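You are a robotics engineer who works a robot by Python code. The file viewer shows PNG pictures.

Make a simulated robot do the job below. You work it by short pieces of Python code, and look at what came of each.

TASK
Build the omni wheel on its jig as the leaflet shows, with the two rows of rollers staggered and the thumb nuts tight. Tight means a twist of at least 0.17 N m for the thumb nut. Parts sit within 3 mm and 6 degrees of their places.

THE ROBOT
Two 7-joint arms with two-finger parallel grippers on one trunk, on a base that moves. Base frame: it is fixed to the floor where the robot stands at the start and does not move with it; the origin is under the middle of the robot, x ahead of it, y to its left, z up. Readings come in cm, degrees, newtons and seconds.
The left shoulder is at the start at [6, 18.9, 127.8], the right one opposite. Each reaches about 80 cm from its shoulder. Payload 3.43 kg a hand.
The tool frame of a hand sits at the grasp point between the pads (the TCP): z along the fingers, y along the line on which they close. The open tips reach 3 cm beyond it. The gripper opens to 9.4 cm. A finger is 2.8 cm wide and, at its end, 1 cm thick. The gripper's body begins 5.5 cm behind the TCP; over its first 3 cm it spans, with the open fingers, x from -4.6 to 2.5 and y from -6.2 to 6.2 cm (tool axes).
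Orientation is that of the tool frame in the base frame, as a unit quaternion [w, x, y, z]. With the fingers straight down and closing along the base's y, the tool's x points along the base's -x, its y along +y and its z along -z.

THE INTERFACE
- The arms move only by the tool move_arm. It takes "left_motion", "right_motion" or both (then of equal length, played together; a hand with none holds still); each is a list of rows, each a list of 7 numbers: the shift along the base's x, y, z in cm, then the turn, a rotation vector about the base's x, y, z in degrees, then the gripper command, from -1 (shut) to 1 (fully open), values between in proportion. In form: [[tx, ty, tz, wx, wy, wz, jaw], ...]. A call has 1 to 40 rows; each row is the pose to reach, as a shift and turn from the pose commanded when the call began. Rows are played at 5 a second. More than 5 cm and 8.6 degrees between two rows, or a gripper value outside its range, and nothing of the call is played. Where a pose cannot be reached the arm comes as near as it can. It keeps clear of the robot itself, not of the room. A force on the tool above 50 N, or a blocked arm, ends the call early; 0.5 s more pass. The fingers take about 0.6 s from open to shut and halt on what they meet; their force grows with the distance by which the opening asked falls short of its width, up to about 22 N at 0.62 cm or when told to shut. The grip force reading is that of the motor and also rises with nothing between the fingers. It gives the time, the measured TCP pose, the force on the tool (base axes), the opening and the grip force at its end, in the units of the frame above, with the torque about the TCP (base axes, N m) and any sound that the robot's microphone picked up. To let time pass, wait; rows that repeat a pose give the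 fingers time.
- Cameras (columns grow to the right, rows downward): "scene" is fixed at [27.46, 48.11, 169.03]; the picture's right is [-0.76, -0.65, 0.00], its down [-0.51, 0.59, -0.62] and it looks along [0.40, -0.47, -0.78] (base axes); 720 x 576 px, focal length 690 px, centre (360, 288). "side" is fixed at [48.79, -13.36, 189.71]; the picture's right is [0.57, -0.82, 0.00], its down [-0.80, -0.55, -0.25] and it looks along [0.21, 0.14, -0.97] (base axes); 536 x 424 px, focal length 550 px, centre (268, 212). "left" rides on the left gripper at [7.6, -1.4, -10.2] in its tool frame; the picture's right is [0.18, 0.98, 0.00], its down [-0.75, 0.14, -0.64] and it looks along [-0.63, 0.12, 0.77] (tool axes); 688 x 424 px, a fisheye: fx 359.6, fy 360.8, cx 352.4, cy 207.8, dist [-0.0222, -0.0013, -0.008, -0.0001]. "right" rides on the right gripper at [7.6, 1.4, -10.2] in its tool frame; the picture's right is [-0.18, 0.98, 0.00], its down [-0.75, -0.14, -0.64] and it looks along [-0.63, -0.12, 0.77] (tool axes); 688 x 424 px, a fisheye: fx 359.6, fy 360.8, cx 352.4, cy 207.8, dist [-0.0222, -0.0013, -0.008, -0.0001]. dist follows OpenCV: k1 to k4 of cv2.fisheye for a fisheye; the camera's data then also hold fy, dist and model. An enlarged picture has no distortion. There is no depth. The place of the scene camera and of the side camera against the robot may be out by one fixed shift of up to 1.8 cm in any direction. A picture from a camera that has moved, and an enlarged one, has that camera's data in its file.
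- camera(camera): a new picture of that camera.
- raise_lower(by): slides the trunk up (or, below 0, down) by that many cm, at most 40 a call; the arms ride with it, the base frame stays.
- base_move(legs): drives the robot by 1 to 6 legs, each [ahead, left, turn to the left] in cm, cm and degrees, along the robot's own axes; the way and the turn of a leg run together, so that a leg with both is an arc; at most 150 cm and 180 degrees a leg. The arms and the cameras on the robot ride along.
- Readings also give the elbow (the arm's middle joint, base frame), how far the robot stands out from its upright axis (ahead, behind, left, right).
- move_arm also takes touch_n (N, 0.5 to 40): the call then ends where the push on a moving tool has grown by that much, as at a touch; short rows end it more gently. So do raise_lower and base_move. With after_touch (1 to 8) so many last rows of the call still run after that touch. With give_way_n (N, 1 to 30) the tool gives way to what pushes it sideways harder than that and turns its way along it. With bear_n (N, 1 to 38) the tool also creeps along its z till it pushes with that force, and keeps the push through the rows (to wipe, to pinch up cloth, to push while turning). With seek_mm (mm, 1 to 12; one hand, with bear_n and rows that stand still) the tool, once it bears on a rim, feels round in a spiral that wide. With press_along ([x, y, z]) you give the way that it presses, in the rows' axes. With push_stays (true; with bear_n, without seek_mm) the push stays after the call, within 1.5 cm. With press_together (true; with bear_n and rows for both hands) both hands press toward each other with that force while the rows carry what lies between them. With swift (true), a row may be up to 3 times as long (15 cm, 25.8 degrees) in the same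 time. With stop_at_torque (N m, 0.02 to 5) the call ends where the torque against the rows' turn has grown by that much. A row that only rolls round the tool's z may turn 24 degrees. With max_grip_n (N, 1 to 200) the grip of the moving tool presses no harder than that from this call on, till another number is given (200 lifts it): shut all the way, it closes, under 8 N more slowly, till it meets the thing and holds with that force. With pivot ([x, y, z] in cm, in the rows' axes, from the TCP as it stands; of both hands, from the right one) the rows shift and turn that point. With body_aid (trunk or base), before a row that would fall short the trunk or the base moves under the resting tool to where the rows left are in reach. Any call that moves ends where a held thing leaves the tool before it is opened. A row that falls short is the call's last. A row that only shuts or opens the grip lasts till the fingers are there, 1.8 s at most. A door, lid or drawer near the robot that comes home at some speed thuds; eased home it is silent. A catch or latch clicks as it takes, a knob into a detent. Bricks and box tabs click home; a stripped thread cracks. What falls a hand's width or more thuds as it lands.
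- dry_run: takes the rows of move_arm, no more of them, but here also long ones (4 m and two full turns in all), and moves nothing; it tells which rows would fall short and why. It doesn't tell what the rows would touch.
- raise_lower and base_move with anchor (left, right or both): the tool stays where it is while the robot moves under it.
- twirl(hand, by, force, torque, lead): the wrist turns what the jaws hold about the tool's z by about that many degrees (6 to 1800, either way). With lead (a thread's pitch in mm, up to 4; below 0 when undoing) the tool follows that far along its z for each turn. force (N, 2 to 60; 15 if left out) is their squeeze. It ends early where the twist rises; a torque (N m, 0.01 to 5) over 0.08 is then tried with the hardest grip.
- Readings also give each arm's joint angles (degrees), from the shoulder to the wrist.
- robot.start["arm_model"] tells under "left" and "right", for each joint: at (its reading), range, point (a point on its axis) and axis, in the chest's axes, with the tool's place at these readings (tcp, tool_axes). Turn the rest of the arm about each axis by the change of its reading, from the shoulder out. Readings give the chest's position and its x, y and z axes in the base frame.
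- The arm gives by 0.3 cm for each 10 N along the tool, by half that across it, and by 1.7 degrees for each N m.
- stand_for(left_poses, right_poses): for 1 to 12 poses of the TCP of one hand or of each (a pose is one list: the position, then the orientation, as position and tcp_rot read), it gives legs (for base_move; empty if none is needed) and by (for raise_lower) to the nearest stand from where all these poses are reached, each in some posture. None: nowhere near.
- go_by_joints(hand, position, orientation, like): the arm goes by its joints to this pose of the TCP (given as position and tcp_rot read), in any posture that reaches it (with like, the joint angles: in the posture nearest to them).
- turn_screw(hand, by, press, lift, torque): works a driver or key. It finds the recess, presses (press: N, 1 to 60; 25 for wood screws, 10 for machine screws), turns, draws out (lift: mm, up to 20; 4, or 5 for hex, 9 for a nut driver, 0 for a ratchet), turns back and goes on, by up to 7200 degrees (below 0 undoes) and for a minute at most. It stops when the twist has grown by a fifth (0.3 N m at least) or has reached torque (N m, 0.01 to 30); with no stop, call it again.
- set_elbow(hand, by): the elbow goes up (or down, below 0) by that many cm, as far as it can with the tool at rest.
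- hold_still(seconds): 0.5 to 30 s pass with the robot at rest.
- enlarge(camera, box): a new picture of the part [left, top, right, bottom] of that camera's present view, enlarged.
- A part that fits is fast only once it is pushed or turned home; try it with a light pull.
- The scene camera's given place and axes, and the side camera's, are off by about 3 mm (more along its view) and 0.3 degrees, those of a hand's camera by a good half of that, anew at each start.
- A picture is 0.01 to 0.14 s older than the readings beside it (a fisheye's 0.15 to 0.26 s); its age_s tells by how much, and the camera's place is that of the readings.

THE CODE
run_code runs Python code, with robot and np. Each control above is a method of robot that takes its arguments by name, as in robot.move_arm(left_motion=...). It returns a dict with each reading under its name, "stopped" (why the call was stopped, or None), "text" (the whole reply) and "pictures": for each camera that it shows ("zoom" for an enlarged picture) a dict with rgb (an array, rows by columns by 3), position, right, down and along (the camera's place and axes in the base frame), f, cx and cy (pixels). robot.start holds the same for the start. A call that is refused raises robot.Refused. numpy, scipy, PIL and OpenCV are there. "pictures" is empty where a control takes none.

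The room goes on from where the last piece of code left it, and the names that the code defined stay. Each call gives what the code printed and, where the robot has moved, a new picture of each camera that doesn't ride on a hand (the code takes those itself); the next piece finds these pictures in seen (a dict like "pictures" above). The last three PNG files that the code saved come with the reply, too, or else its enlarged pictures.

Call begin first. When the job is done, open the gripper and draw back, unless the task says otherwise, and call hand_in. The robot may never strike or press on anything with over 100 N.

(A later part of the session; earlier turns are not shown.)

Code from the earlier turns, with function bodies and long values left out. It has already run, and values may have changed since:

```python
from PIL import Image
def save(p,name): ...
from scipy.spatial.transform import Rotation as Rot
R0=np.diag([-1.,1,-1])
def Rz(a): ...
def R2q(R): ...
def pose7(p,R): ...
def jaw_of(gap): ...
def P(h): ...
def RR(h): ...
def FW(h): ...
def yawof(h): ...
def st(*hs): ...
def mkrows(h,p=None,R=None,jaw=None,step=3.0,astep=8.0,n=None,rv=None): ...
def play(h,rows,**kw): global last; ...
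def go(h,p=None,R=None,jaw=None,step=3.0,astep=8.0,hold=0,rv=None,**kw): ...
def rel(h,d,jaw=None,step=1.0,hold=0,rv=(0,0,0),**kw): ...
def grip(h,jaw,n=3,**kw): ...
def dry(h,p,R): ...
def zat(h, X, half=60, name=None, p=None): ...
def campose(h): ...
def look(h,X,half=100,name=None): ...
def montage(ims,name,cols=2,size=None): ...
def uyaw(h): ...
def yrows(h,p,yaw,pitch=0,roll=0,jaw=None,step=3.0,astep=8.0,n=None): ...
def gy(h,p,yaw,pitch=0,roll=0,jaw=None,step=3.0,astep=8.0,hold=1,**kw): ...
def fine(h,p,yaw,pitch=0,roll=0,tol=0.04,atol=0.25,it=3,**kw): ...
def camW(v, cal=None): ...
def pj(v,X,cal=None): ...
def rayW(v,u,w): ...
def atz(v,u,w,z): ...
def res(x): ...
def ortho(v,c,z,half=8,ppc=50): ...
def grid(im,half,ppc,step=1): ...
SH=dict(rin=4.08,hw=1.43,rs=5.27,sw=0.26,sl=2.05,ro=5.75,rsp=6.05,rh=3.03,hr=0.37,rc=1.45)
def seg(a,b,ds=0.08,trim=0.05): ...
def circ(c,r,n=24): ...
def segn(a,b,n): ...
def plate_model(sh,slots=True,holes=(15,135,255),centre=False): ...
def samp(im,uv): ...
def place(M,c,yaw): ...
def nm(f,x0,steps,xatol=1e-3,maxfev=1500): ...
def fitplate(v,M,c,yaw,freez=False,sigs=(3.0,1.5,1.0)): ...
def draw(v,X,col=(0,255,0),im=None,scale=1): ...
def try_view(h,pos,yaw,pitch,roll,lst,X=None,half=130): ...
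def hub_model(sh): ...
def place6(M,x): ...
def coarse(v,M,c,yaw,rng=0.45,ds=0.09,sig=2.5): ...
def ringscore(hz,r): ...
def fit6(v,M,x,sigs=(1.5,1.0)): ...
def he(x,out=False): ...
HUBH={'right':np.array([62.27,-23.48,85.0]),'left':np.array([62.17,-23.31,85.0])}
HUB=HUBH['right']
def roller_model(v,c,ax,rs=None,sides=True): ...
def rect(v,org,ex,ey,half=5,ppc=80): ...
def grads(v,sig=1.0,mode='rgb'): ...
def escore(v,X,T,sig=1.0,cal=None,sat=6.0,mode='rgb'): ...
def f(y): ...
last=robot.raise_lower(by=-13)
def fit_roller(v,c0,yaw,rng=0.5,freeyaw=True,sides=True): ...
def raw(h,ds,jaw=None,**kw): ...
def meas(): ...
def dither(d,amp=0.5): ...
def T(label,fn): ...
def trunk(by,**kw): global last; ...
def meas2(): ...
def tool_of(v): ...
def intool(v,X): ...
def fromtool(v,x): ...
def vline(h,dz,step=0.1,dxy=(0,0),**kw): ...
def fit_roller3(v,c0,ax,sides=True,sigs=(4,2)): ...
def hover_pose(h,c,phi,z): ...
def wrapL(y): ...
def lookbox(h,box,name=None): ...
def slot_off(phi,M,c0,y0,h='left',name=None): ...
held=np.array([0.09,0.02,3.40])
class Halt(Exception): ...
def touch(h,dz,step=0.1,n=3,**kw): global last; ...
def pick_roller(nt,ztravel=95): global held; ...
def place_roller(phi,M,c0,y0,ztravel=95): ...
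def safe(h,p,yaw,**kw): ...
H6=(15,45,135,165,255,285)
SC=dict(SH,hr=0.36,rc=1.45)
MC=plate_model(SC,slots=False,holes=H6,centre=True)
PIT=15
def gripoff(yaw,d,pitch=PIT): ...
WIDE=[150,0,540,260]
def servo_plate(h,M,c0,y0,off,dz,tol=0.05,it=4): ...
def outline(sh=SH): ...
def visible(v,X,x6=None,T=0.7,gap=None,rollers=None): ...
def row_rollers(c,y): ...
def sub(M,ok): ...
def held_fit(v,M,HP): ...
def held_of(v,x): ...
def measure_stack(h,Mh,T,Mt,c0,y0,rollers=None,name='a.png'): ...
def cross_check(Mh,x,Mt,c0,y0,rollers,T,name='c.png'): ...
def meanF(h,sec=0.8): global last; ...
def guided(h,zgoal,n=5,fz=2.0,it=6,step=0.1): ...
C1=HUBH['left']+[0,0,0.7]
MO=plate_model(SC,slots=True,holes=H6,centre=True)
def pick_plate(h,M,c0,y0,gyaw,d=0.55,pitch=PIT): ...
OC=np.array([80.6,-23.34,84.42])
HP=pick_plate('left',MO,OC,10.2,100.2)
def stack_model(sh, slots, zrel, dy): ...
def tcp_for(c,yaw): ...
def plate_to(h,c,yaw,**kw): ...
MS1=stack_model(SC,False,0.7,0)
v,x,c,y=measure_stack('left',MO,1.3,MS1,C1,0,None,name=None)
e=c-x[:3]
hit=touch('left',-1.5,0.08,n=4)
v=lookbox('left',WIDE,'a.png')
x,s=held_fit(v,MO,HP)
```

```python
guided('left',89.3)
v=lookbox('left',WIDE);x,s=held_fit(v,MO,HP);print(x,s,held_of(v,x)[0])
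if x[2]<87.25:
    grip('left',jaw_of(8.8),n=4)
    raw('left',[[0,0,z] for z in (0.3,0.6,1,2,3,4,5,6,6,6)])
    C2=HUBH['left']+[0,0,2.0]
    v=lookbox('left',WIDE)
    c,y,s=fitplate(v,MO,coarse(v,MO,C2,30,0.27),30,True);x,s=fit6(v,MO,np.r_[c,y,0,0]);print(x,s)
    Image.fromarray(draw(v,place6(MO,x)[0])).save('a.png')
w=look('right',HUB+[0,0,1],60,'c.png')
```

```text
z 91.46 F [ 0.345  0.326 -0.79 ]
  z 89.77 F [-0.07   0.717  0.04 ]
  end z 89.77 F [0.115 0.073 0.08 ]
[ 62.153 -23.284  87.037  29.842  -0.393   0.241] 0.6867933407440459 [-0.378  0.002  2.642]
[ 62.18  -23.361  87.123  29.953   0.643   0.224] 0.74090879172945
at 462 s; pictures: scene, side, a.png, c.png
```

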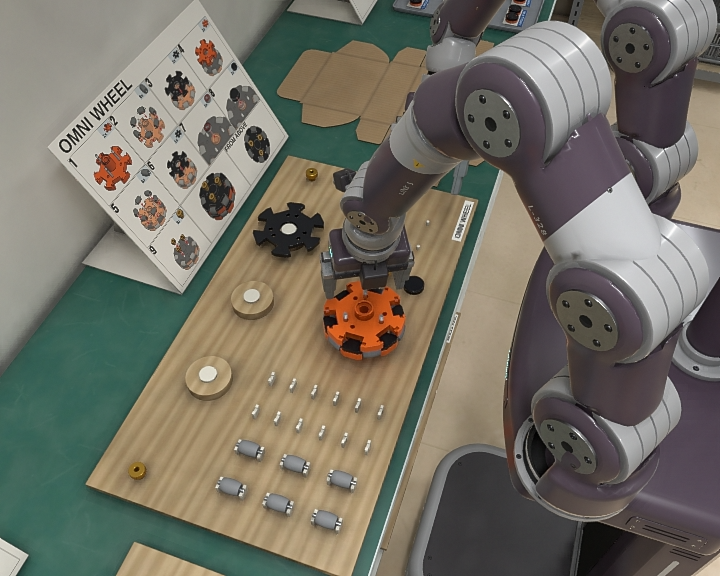

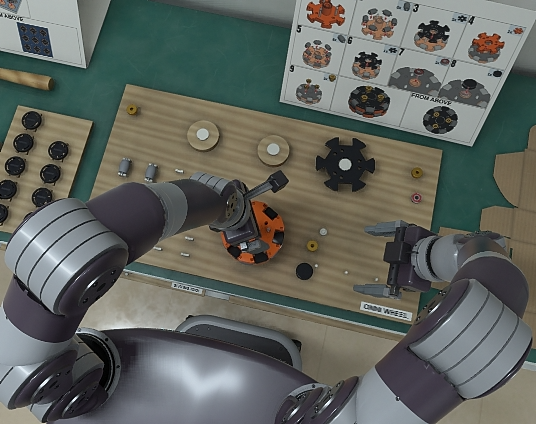

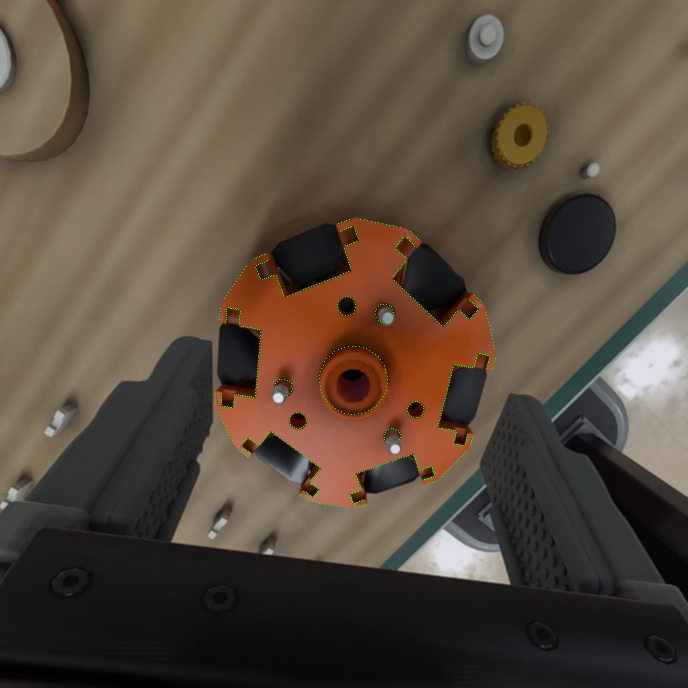

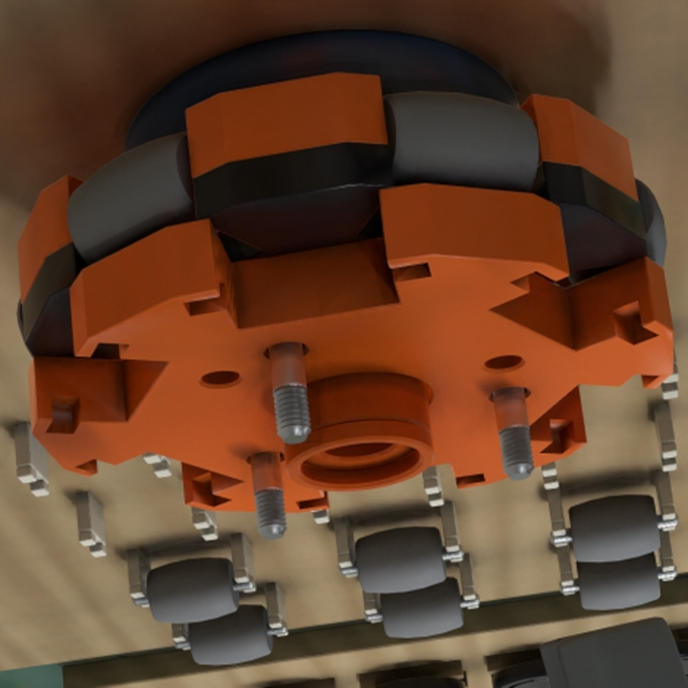

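```python
C2=HUBH['left']+[0,0,2.05]
def slot_off(phi,M,c0,y0,h='left',name=None):
    outside=abs((uyaw(h)-phi+180)%360-180)>90
    v=lookbox(h,[200,50,490,270] if outside else [190,0,500,200])
    Mm=sub(M,visible(v,place(M,c0,y0)[0],gap=last[h+'_finger_gap']))
    c=coarse(v,Mm,c0,y0,0.27);c,y,s=fitplate(v,Mm,c,y0,True)
    tgt=hover_pose(h,c,phi+y-y0,c[2]);p,R=tool_of(v)
    ty=np.degrees(np.arctan2(-R[1,0],-R[0,0]));dy=(phi+y-y0-ty+90)%180-90
    if name: Image.fromarray(draw(v,place(Mm,c,y)[0])).save(name)
    return v,tgt,dy,s
def place_roller(phi,M,c0,y0,ztravel=95,yaw=None):
    yaw=wrapL(phi) if yaw is None else yaw;hp=hover_pose('left',c0,phi,ztravel)
    safe('left',hp,yaw,hold=0)
    hp[2]=c0[2]+4.7
    safe('left',hp,yaw,step=1.5,hold=2)
    for attempt in range(3):
        for i in range(5):
            v,tgt,dy,s=slot_off(phi,M,c0,y0,name='b.png')
            if s<0.3: raise Halt('poor plate fit %.2f'%s)
            e=tgt-fromtool(v,held)
            if i>0 and np.linalg.norm(e[:2])<0.05 and abs(dy)<0.7: break
            raw('left',[[e[0],e[1],e[2]+1.05 if i==0 else 0,0,0,dy if abs(dy)>0.5 else 0]]*3)
        hit=touch('left',e[2]-0.45,0.1)
        v,tgt,dy,s=slot_off(phi,M,c0,y0);t=intool(v,tgt)
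        print('phi',phi,'iters',i,'hit',hit,'slot in tool',t,'dy',round(dy,2),'s',round(s,2),'P',P('left'),'F',FW('left'))
        if t[2]<3.43: break
        vline('left',0.8,0.2)
    else: raise Halt('would not go in')
    grip('left',jaw_of(3.2),n=4)
    raw('left',[[0,0,z] for z in (0.25,0.5,1,2,3,4,4)])
    z=look('left',tgt,60)
    safe('left',[P('left')[0],P('left')[1],ztravel],yaw,hold=0)
    return z
safe('left',[62,-20,97],60,hold=0)
va=pick_roller((70.4,-0.05))
za=place_roller(150,MO,C2,30,yaw=-30)
montage([va['rgb'],za['rgb']],'a.png',2)
```

```text
picked [70.247 -0.147] touch z 86.04 gap 2.53 held [0.156 0.    3.4  ] 0.19 free [ 0.161 -0.01   3.388]
phi 150 iters 2 hit False slot in tool [0.337 0.064 2.981] dy 0.35 s 0.57 P [ 57.837 -20.993  90.09 ] F [-0.465  0.185  0.1  ]
at 490 s; pictures: scene, side, b.png, a.png
```

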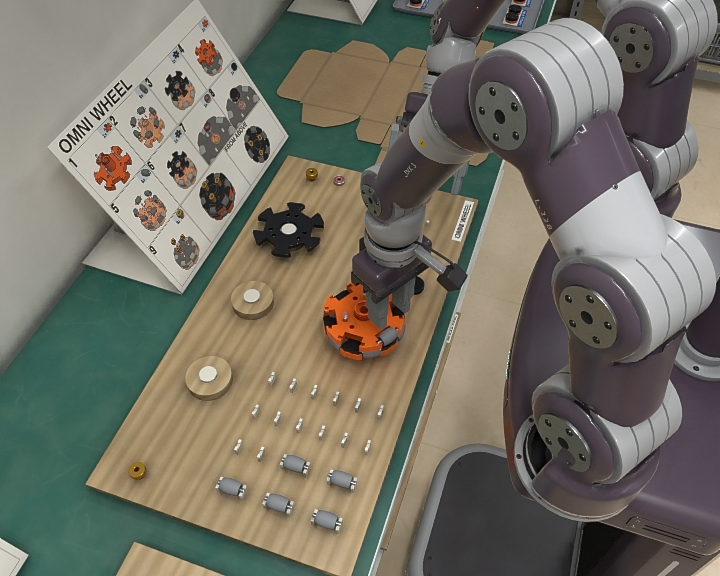

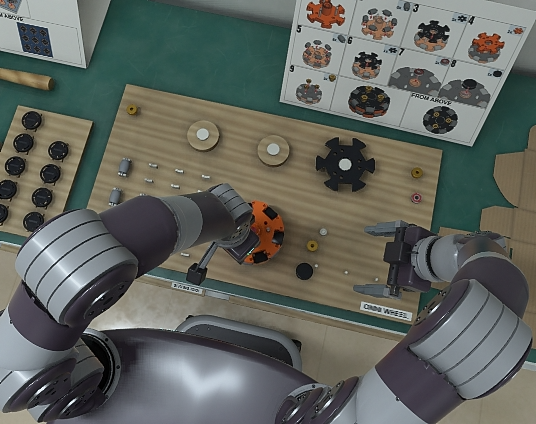

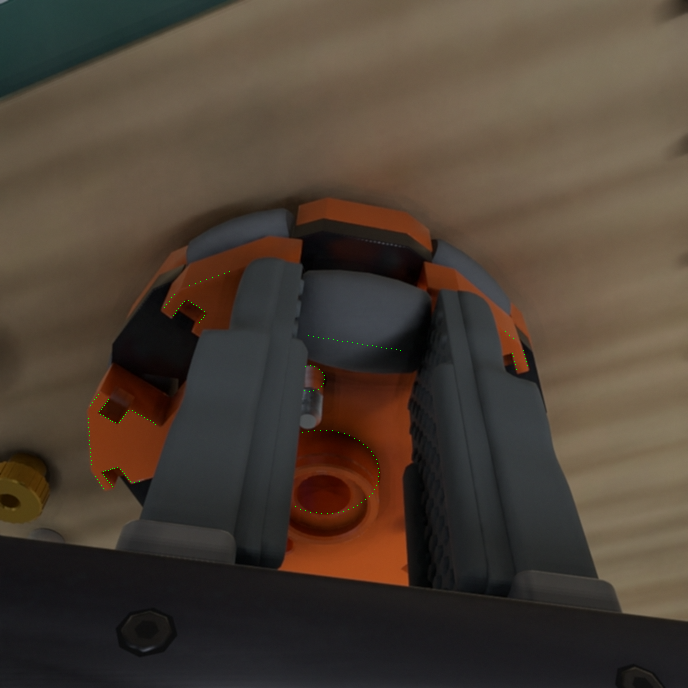

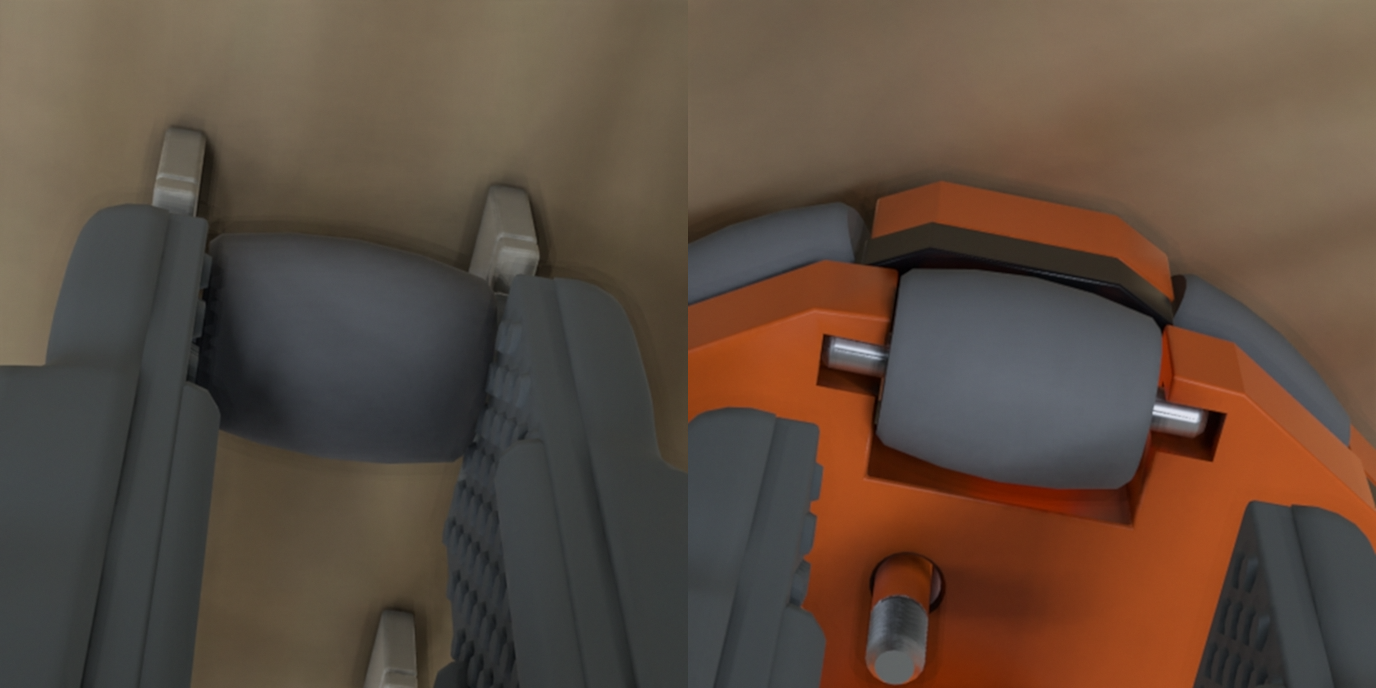

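```python
ims=[]
for nt,phi in (((63.7,-0.1),-150),((57.1,-0.1),-90),((70.3,5.5),-30)):
    va=pick_roller(nt);za=place_roller(phi,MO,C2,30);ims+=[za['rgb']]
    montage(ims,'a.png',2)
```

```text
picked [63.596 -0.177] touch z 86.09 gap 2.54 held [0.141 0.    3.4  ] 0.18 free [ 0.133 -0.014  3.415]
phi -150 iters 2 hit False slot in tool [ 0.255 -0.06   3.007] dy 0.14 s 0.47 P [ 57.643 -26.103  90.01 ] F [ 0.038 -0.446  0.9  ]
picked [57.182 -0.071] touch z 86.12 gap 2.53 held [-0.046  0.     3.4  ] 0.18 free [-0.067  0.07   3.438]
phi -90 iters 1 hit True slot in tool [-0.034 -0.05   3.327] dy 0.04 s 0.48 P [ 62.158 -28.417  90.52 ] F [-0.538 -0.539  0.7  ]
picked [70.397  5.486] touch z 86.1 gap 2.51 held [-0.019  0.     3.4  ] 0.18 free [-0.033  0.069  3.424]
phi -30 iters 3 hit True slot in tool [-0.054  0.069  3.359] dy -0.02 s 0.49 P [ 66.557 -25.937  90.52 ] F [0.296 0.743 0.3  ]
at 561 s; pictures: scene, side, b.png, a.png
```

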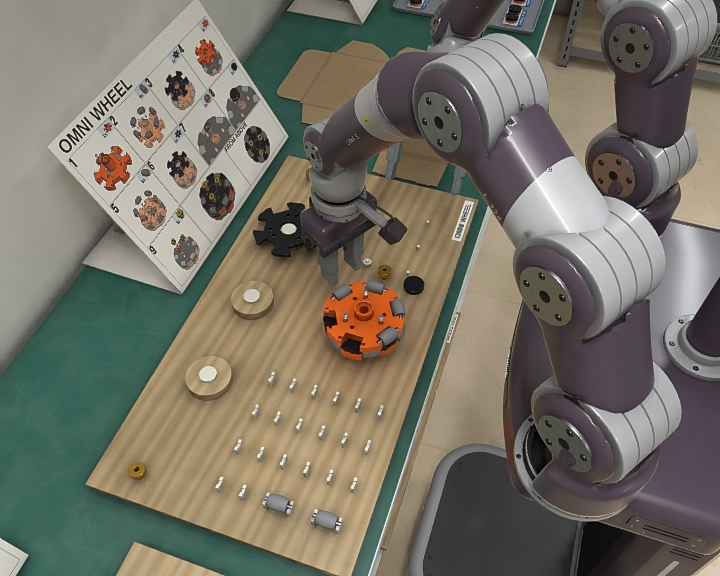

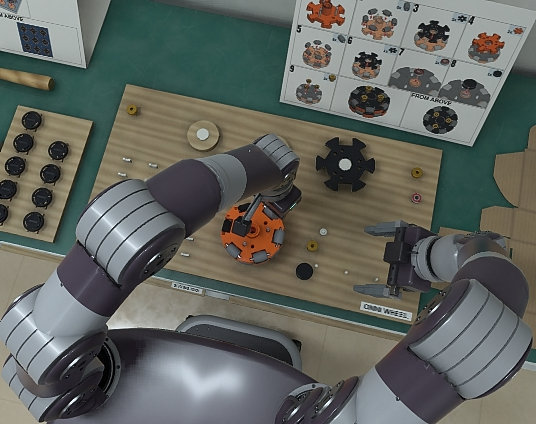

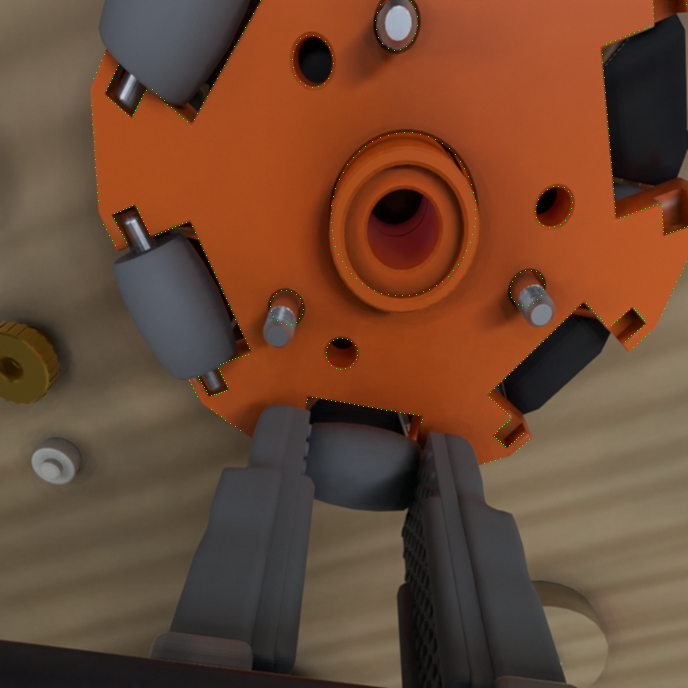

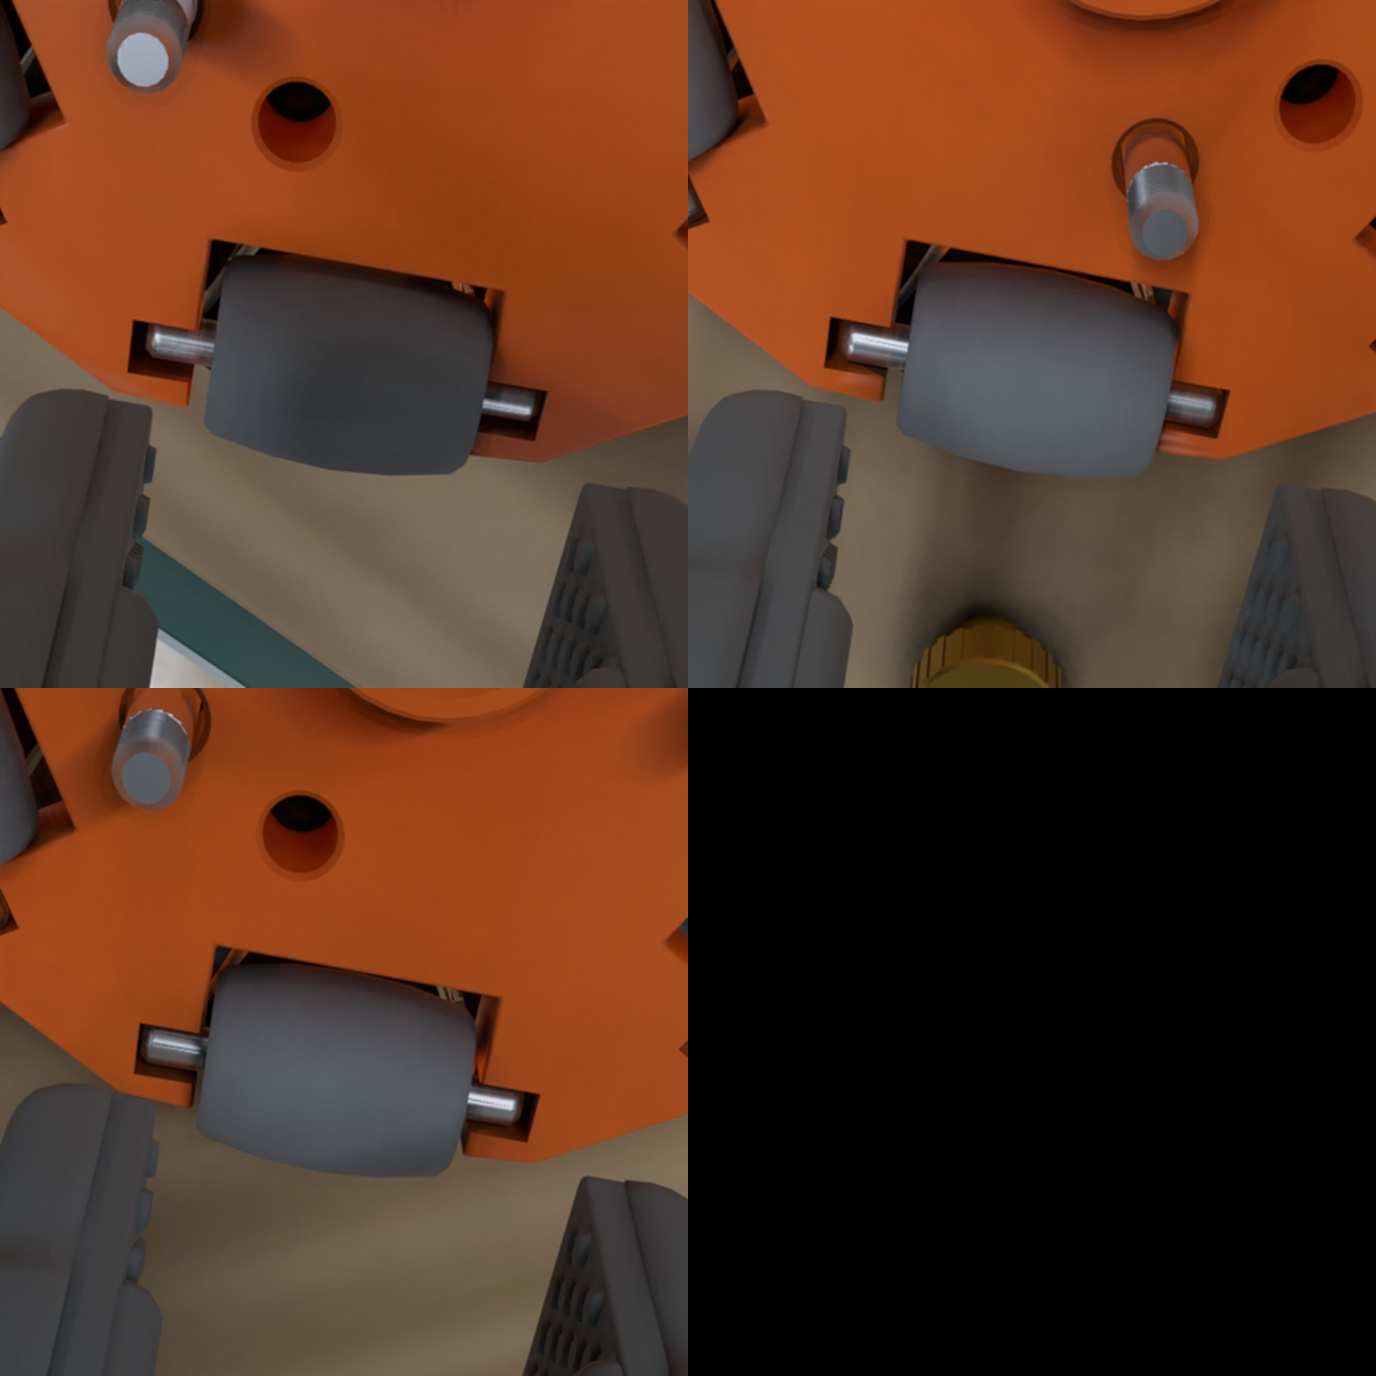

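```python
ims=[]
for nt,phi in (((63.7,5.5),30),((57.15,5.5),90)):
    va=pick_roller(nt);held[0]+=0.05;za=place_roller(phi,MO,C2,30);ims+=[za['rgb']]
    montage(ims,'a.png',2)
safe('left',[62.2,-23,96],90,pitch=15,jaw=1.0,hold=2)
v=look('left',C2,110,'b.png')
w=look('right',HUB+[0,0,1.5],60,'c.png')
```

```text
picked [63.749  5.54 ] touch z 86.24 gap 2.53 held [0.151 0.    3.4  ] 0.19 free [0.137 0.068 3.425]
phi 30 iters 1 hit False slot in tool [ 0.248 -0.041  3.011] dy 0.52 s 0.47 P [ 66.79 -20.67  90.06] F [-0.298  0.334  0.1  ]
picked [57.205  5.511] touch z 86.1 gap 2.54 held [0.083 0.    3.4  ] 0.2 free [0.074 0.072 3.417]
phi 90 iters 1 hit False slot in tool [ 0.172 -0.009  3.064] dy -0.04 s 0.47 P [ 62.268 -17.999  90.09 ] F [ 0.724 -0.073  0.   ]
at 613 s; pictures: scene, side, a.png, b.png, c.png
```

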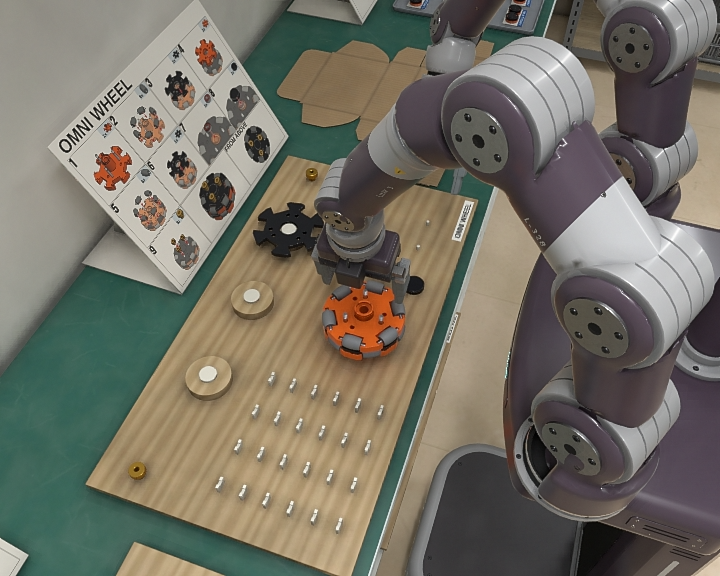

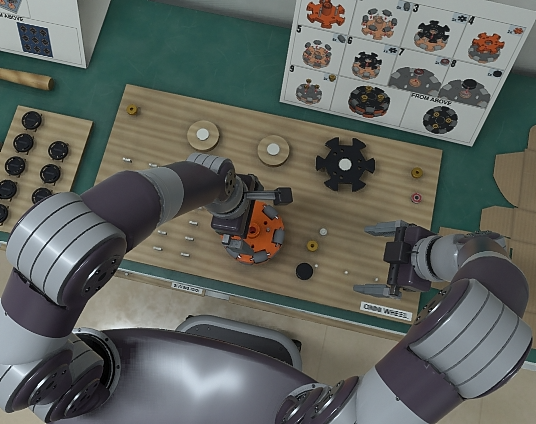

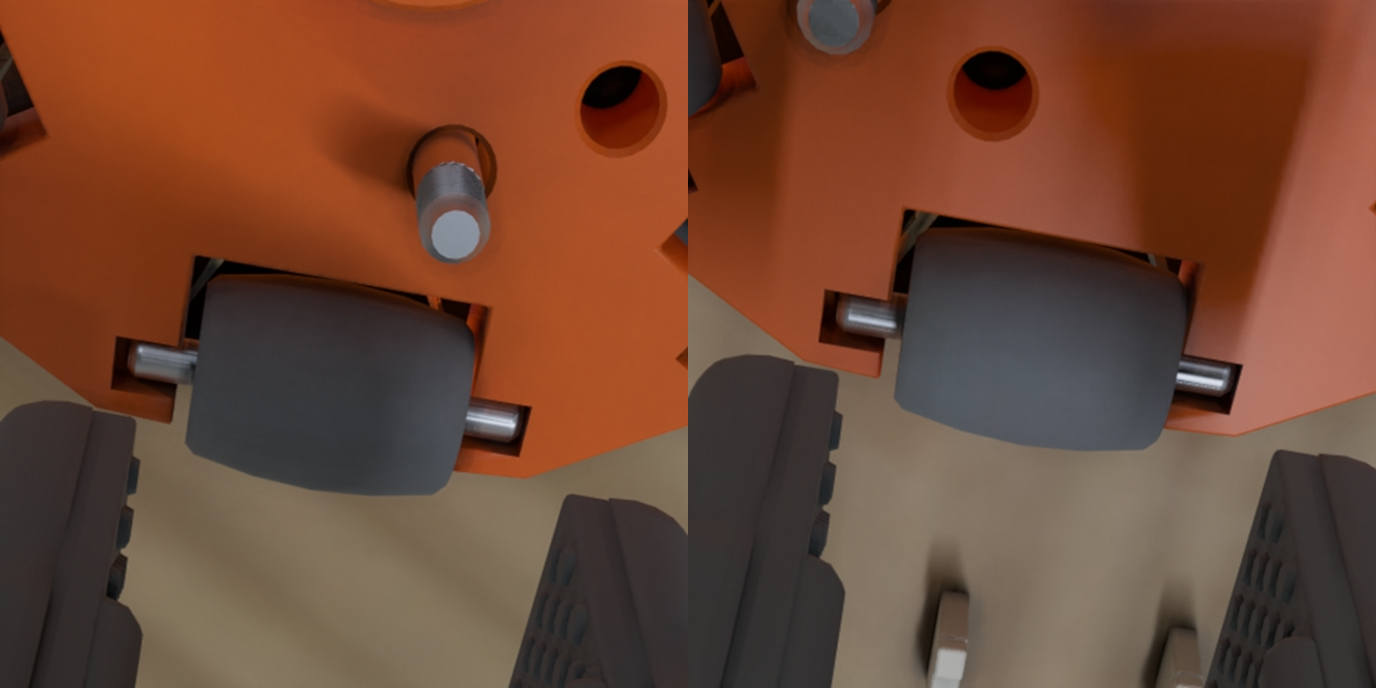

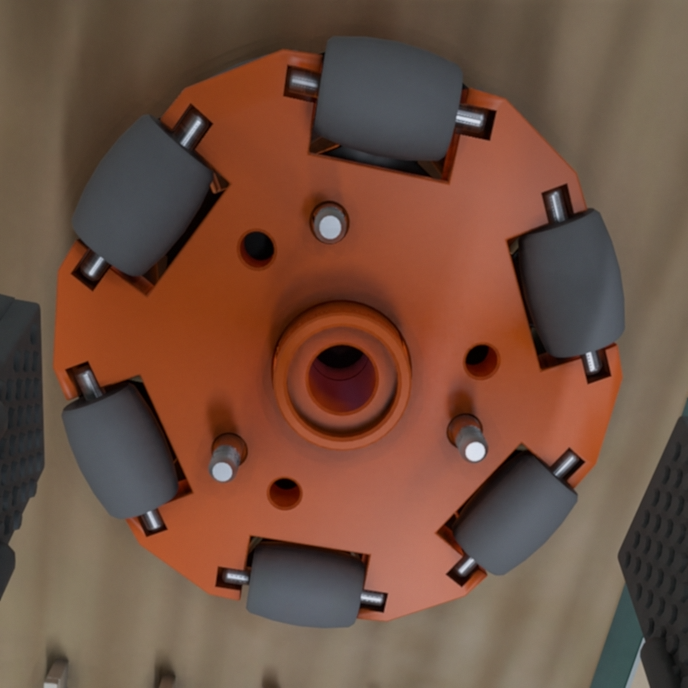

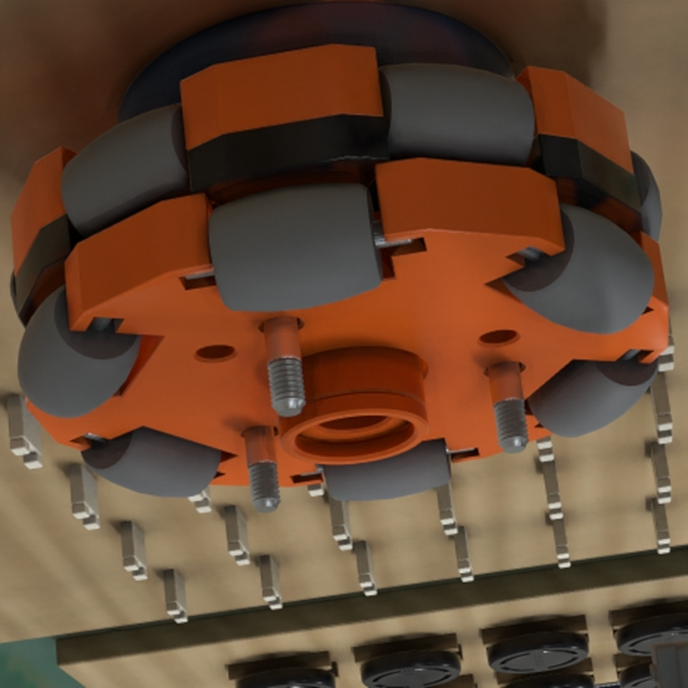

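```python
safe('left',[62,-8,98],0,hold=0)
safe('left',[60,-1,98],-90,hold=0)
safe('left',[60,-1,97],-90,pitch=-35,hold=0);st('left')
safe('right',[62,-44,98],60,hold=0)
BR=np.array([80.7,-38.4,83.85])
vo=[]
for pos,yaw,pitch in (([79,-38.4,93],0,0),([74,-38.4,93],0,-20)):
    safe('right',pos,yaw,pitch=pitch,hold=2);vo.append(look('right',BR,130))
ims=[]
for v in vo:
    cands=[fitplate(v,MC,coarse(v,MC,BR,y0,0.36),y0,True) for y0 in (0,15,30,45,60,75,90,105)]
    best=max(cands,key=lambda r:r[2]);print(best,[round(c[2],2) for c in cands])
    im=draw(v,place(MC,*best[:2])[0]);X=place(MC,*best[:2])[0];X=X[X[:,0]<best[0][0]-4.9]
    im=draw(v,X-[0,0,0.7],(255,255,0),im);ims.append(im)
montage(ims,'a.png',2)
```

```text
left t 619.9 P [59.976 -1.04  97.03 ] ypr [-90.09  -35.172  -0.18 ] F [-0.092 -0.502  0.6  ] M [0.004 0.009 0.   ] gap 9.39 gf 0.1 J [26.5, 6.4, 38.0, 106.3, 39.5, 54.0, -147.2] stop None
(array([ 80.7  , -38.424,  83.902]), np.float64(9.907077895411376), np.float64(0.675720608818211)) [np.float64(0.68), np.float64(0.68), np.float64(0.68), np.float64(0.24), np.float64(0.58), np.float64(0.58), np.float64(0.24), np.float64(0.24)]
(array([ 80.805, -38.366,  83.811]), np.float64(9.850196765812177), np.float64(0.6969726241993403)) [np.float64(0.7), np.float64(0.7), np.float64(0.27), np.float64(0.27), np.float64(0.56), np.float64(0.56), np.float64(0.26), np.float64(0.26)]
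at 626 s; pictures: scene, side, a.png
```

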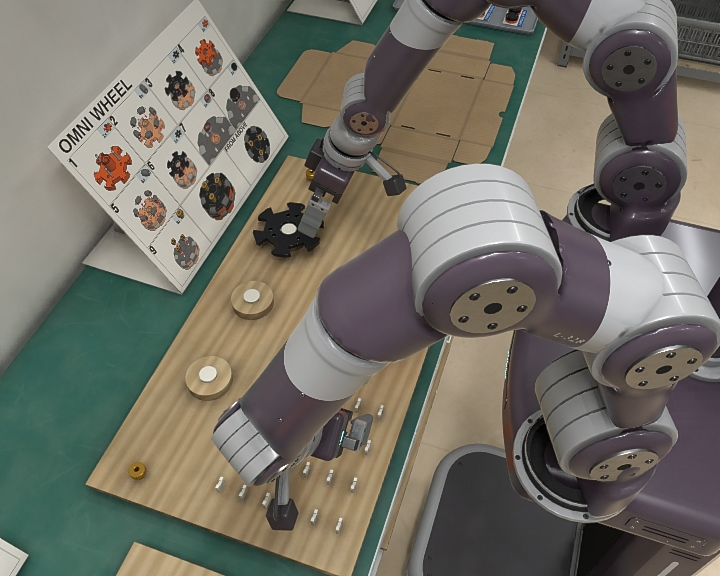

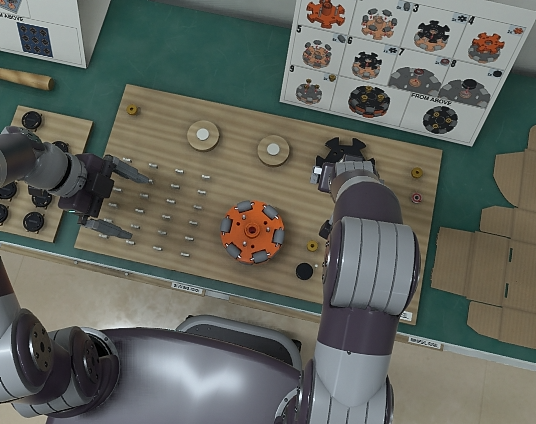

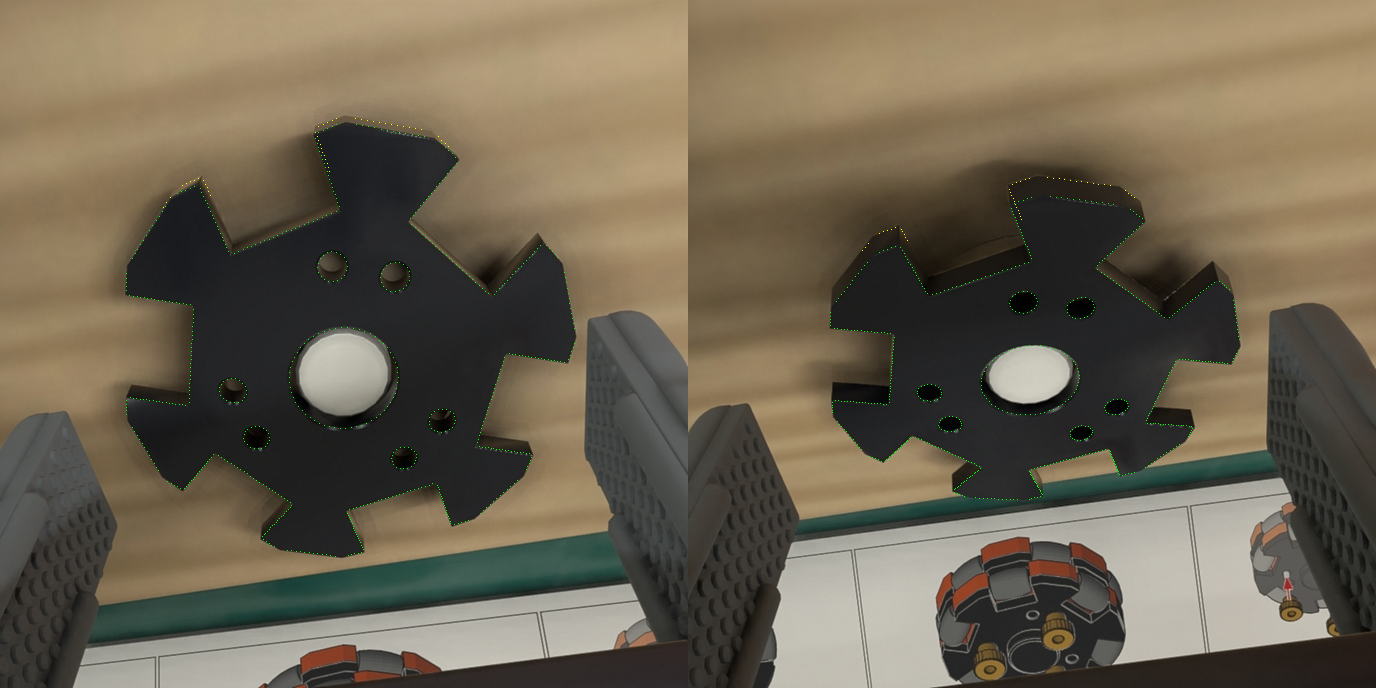

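```python
BR=np.array([80.75,-38.4,83.85]);WIDE=[163,0,553,260]
safe('right',[72,-38.4,96],-60,hold=0)
safe('right',[73,-38.4,95],-140.1,hold=0)
safe('right',[76,-38.4,94],-140.1,pitch=PIT,hold=0)
HP=pick_plate('right',MC,BR,9.9,-140.1)
print(HP[0])
```

```text
right t 632.9 P [ 80.564 -38.636  87.76 ] ypr [-140.011   15.043    0.147] F [0.203 0.78  0.1  ] M [ 0.05  -0.009 -0.02 ] gap 9.01 gf 0.1 J [1.4, 38.6, 25.4, 79.2, 22.3, 26.9, 119.3] stop None
  plate [ 80.799 -38.412  83.746] 10.18 0.62 err [-0.079  0.088 -0.343]
  plate [ 80.572 -38.439  83.837] 10.11 0.59 err [-0.053 -0.02   0.028]
  plate [ 80.667 -38.501  83.757] 10.17 0.6 err [ 0.049 -0.027 -0.001]
  plate [ 80.678 -38.485  83.758] 10.21 0.6 err [ 0.058 -0.02   0.008]
  plate [ 80.732 -38.501  83.79 ] 10.05 0.56 err [-0.042 -0.004 -0.129]
right t 639.9 P [ 80.423 -38.666  86.63 ] ypr [-139.625   15.474   -0.079] F [ 0.131 -0.483  4.1  ] M [ 0.147 -0.037  0.03 ] gap 8.03 gf 22.3 J [1.5, 40.0, 26.3, 78.4, 24.4, 25.6, 116.9] stop None
right t 642.4 P [ 80.4  -38.56  88.42] ypr [-139.6     15.103    0.102] F [0.539 0.001 0.3  ] M [0.035 0.007 0.02 ] gap 8.03 gf 22.1 J [1.4, 37.8, 25.2, 79.8, 22.2, 27.4, 119.2] stop None
[ 80.728 -38.566  85.628] [ 80.667 -38.551  85.641  10.135   0.482  -0.943] 0.6007448584349112
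[-0.369 -0.052  2.693]
at 642 s; pictures: scene, side, a.png
```

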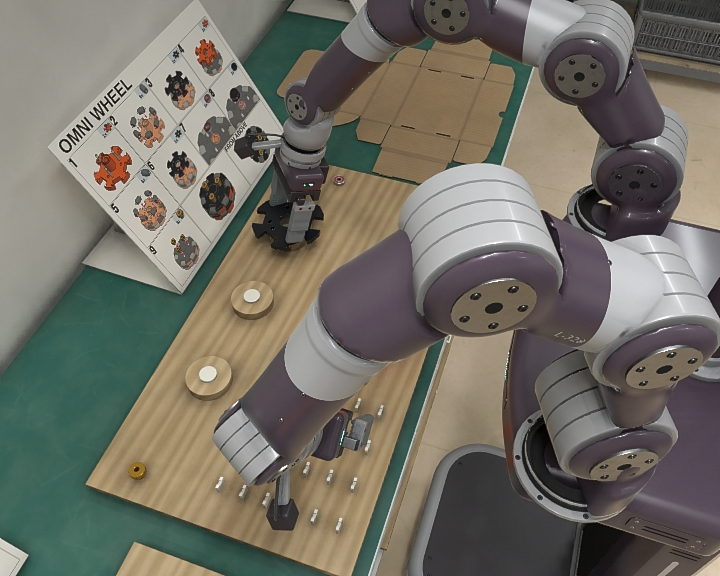

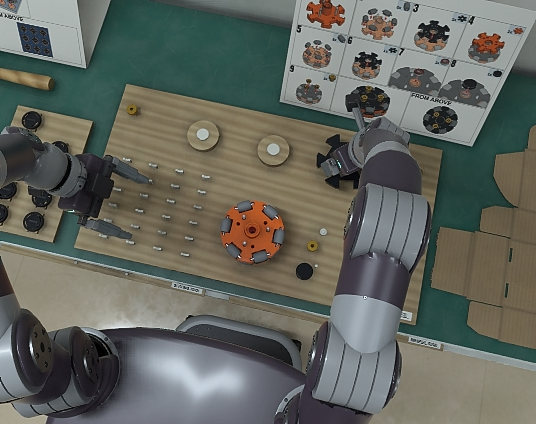

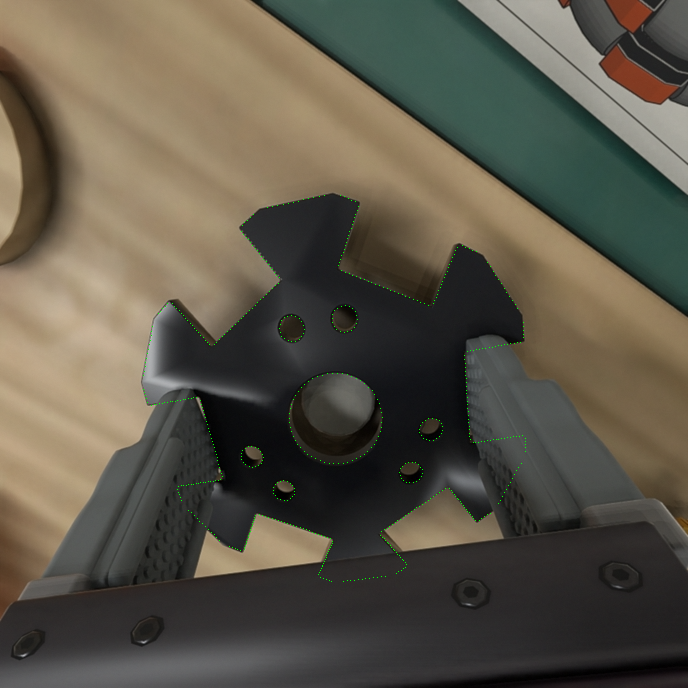

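```python
C2R=HUBH['right']+[0,0,2.05]
safe('right',P('right')+[-1,0,6.5],-140,pitch=PIT,step=2,hold=0)
plate_to('right',[62.27,-23.48,92.5],30,step=2,hold=0)
plate_to('right',[62.27,-23.48,90.1],30,step=1,hold=2);st('right')
MS2=stack_model(SC,True,2.05,30)
v,x,c,y=measure_stack('right',MC,0.7,MS2,C2R,30,row_rollers(C2R,30))
w=look('left',HUB+[0,0,3],70,'c.png')
```

```text
right t 647.6 P [ 62.293 -23.778  92.98 ] ypr [-119.889   16.014   -0.58 ] F [ 0.019 -0.223 -1.   ] M [ 0.037 -0.015  0.01 ] gap 8.03 gf 21.5 J [-23.5, 6.4, 39.1, 108.8, 38.0, 16.3, 107.5] stop None
held [ 62.44  -23.569  90.242  29.613   0.112   1.026] 0.72 | target [ 62.236 -23.49   87.006] 30.56 0.56 n 146 | err [-0.204  0.079 -3.236] 0.94
at 648 s; pictures: scene, side, a.png, c.png
```

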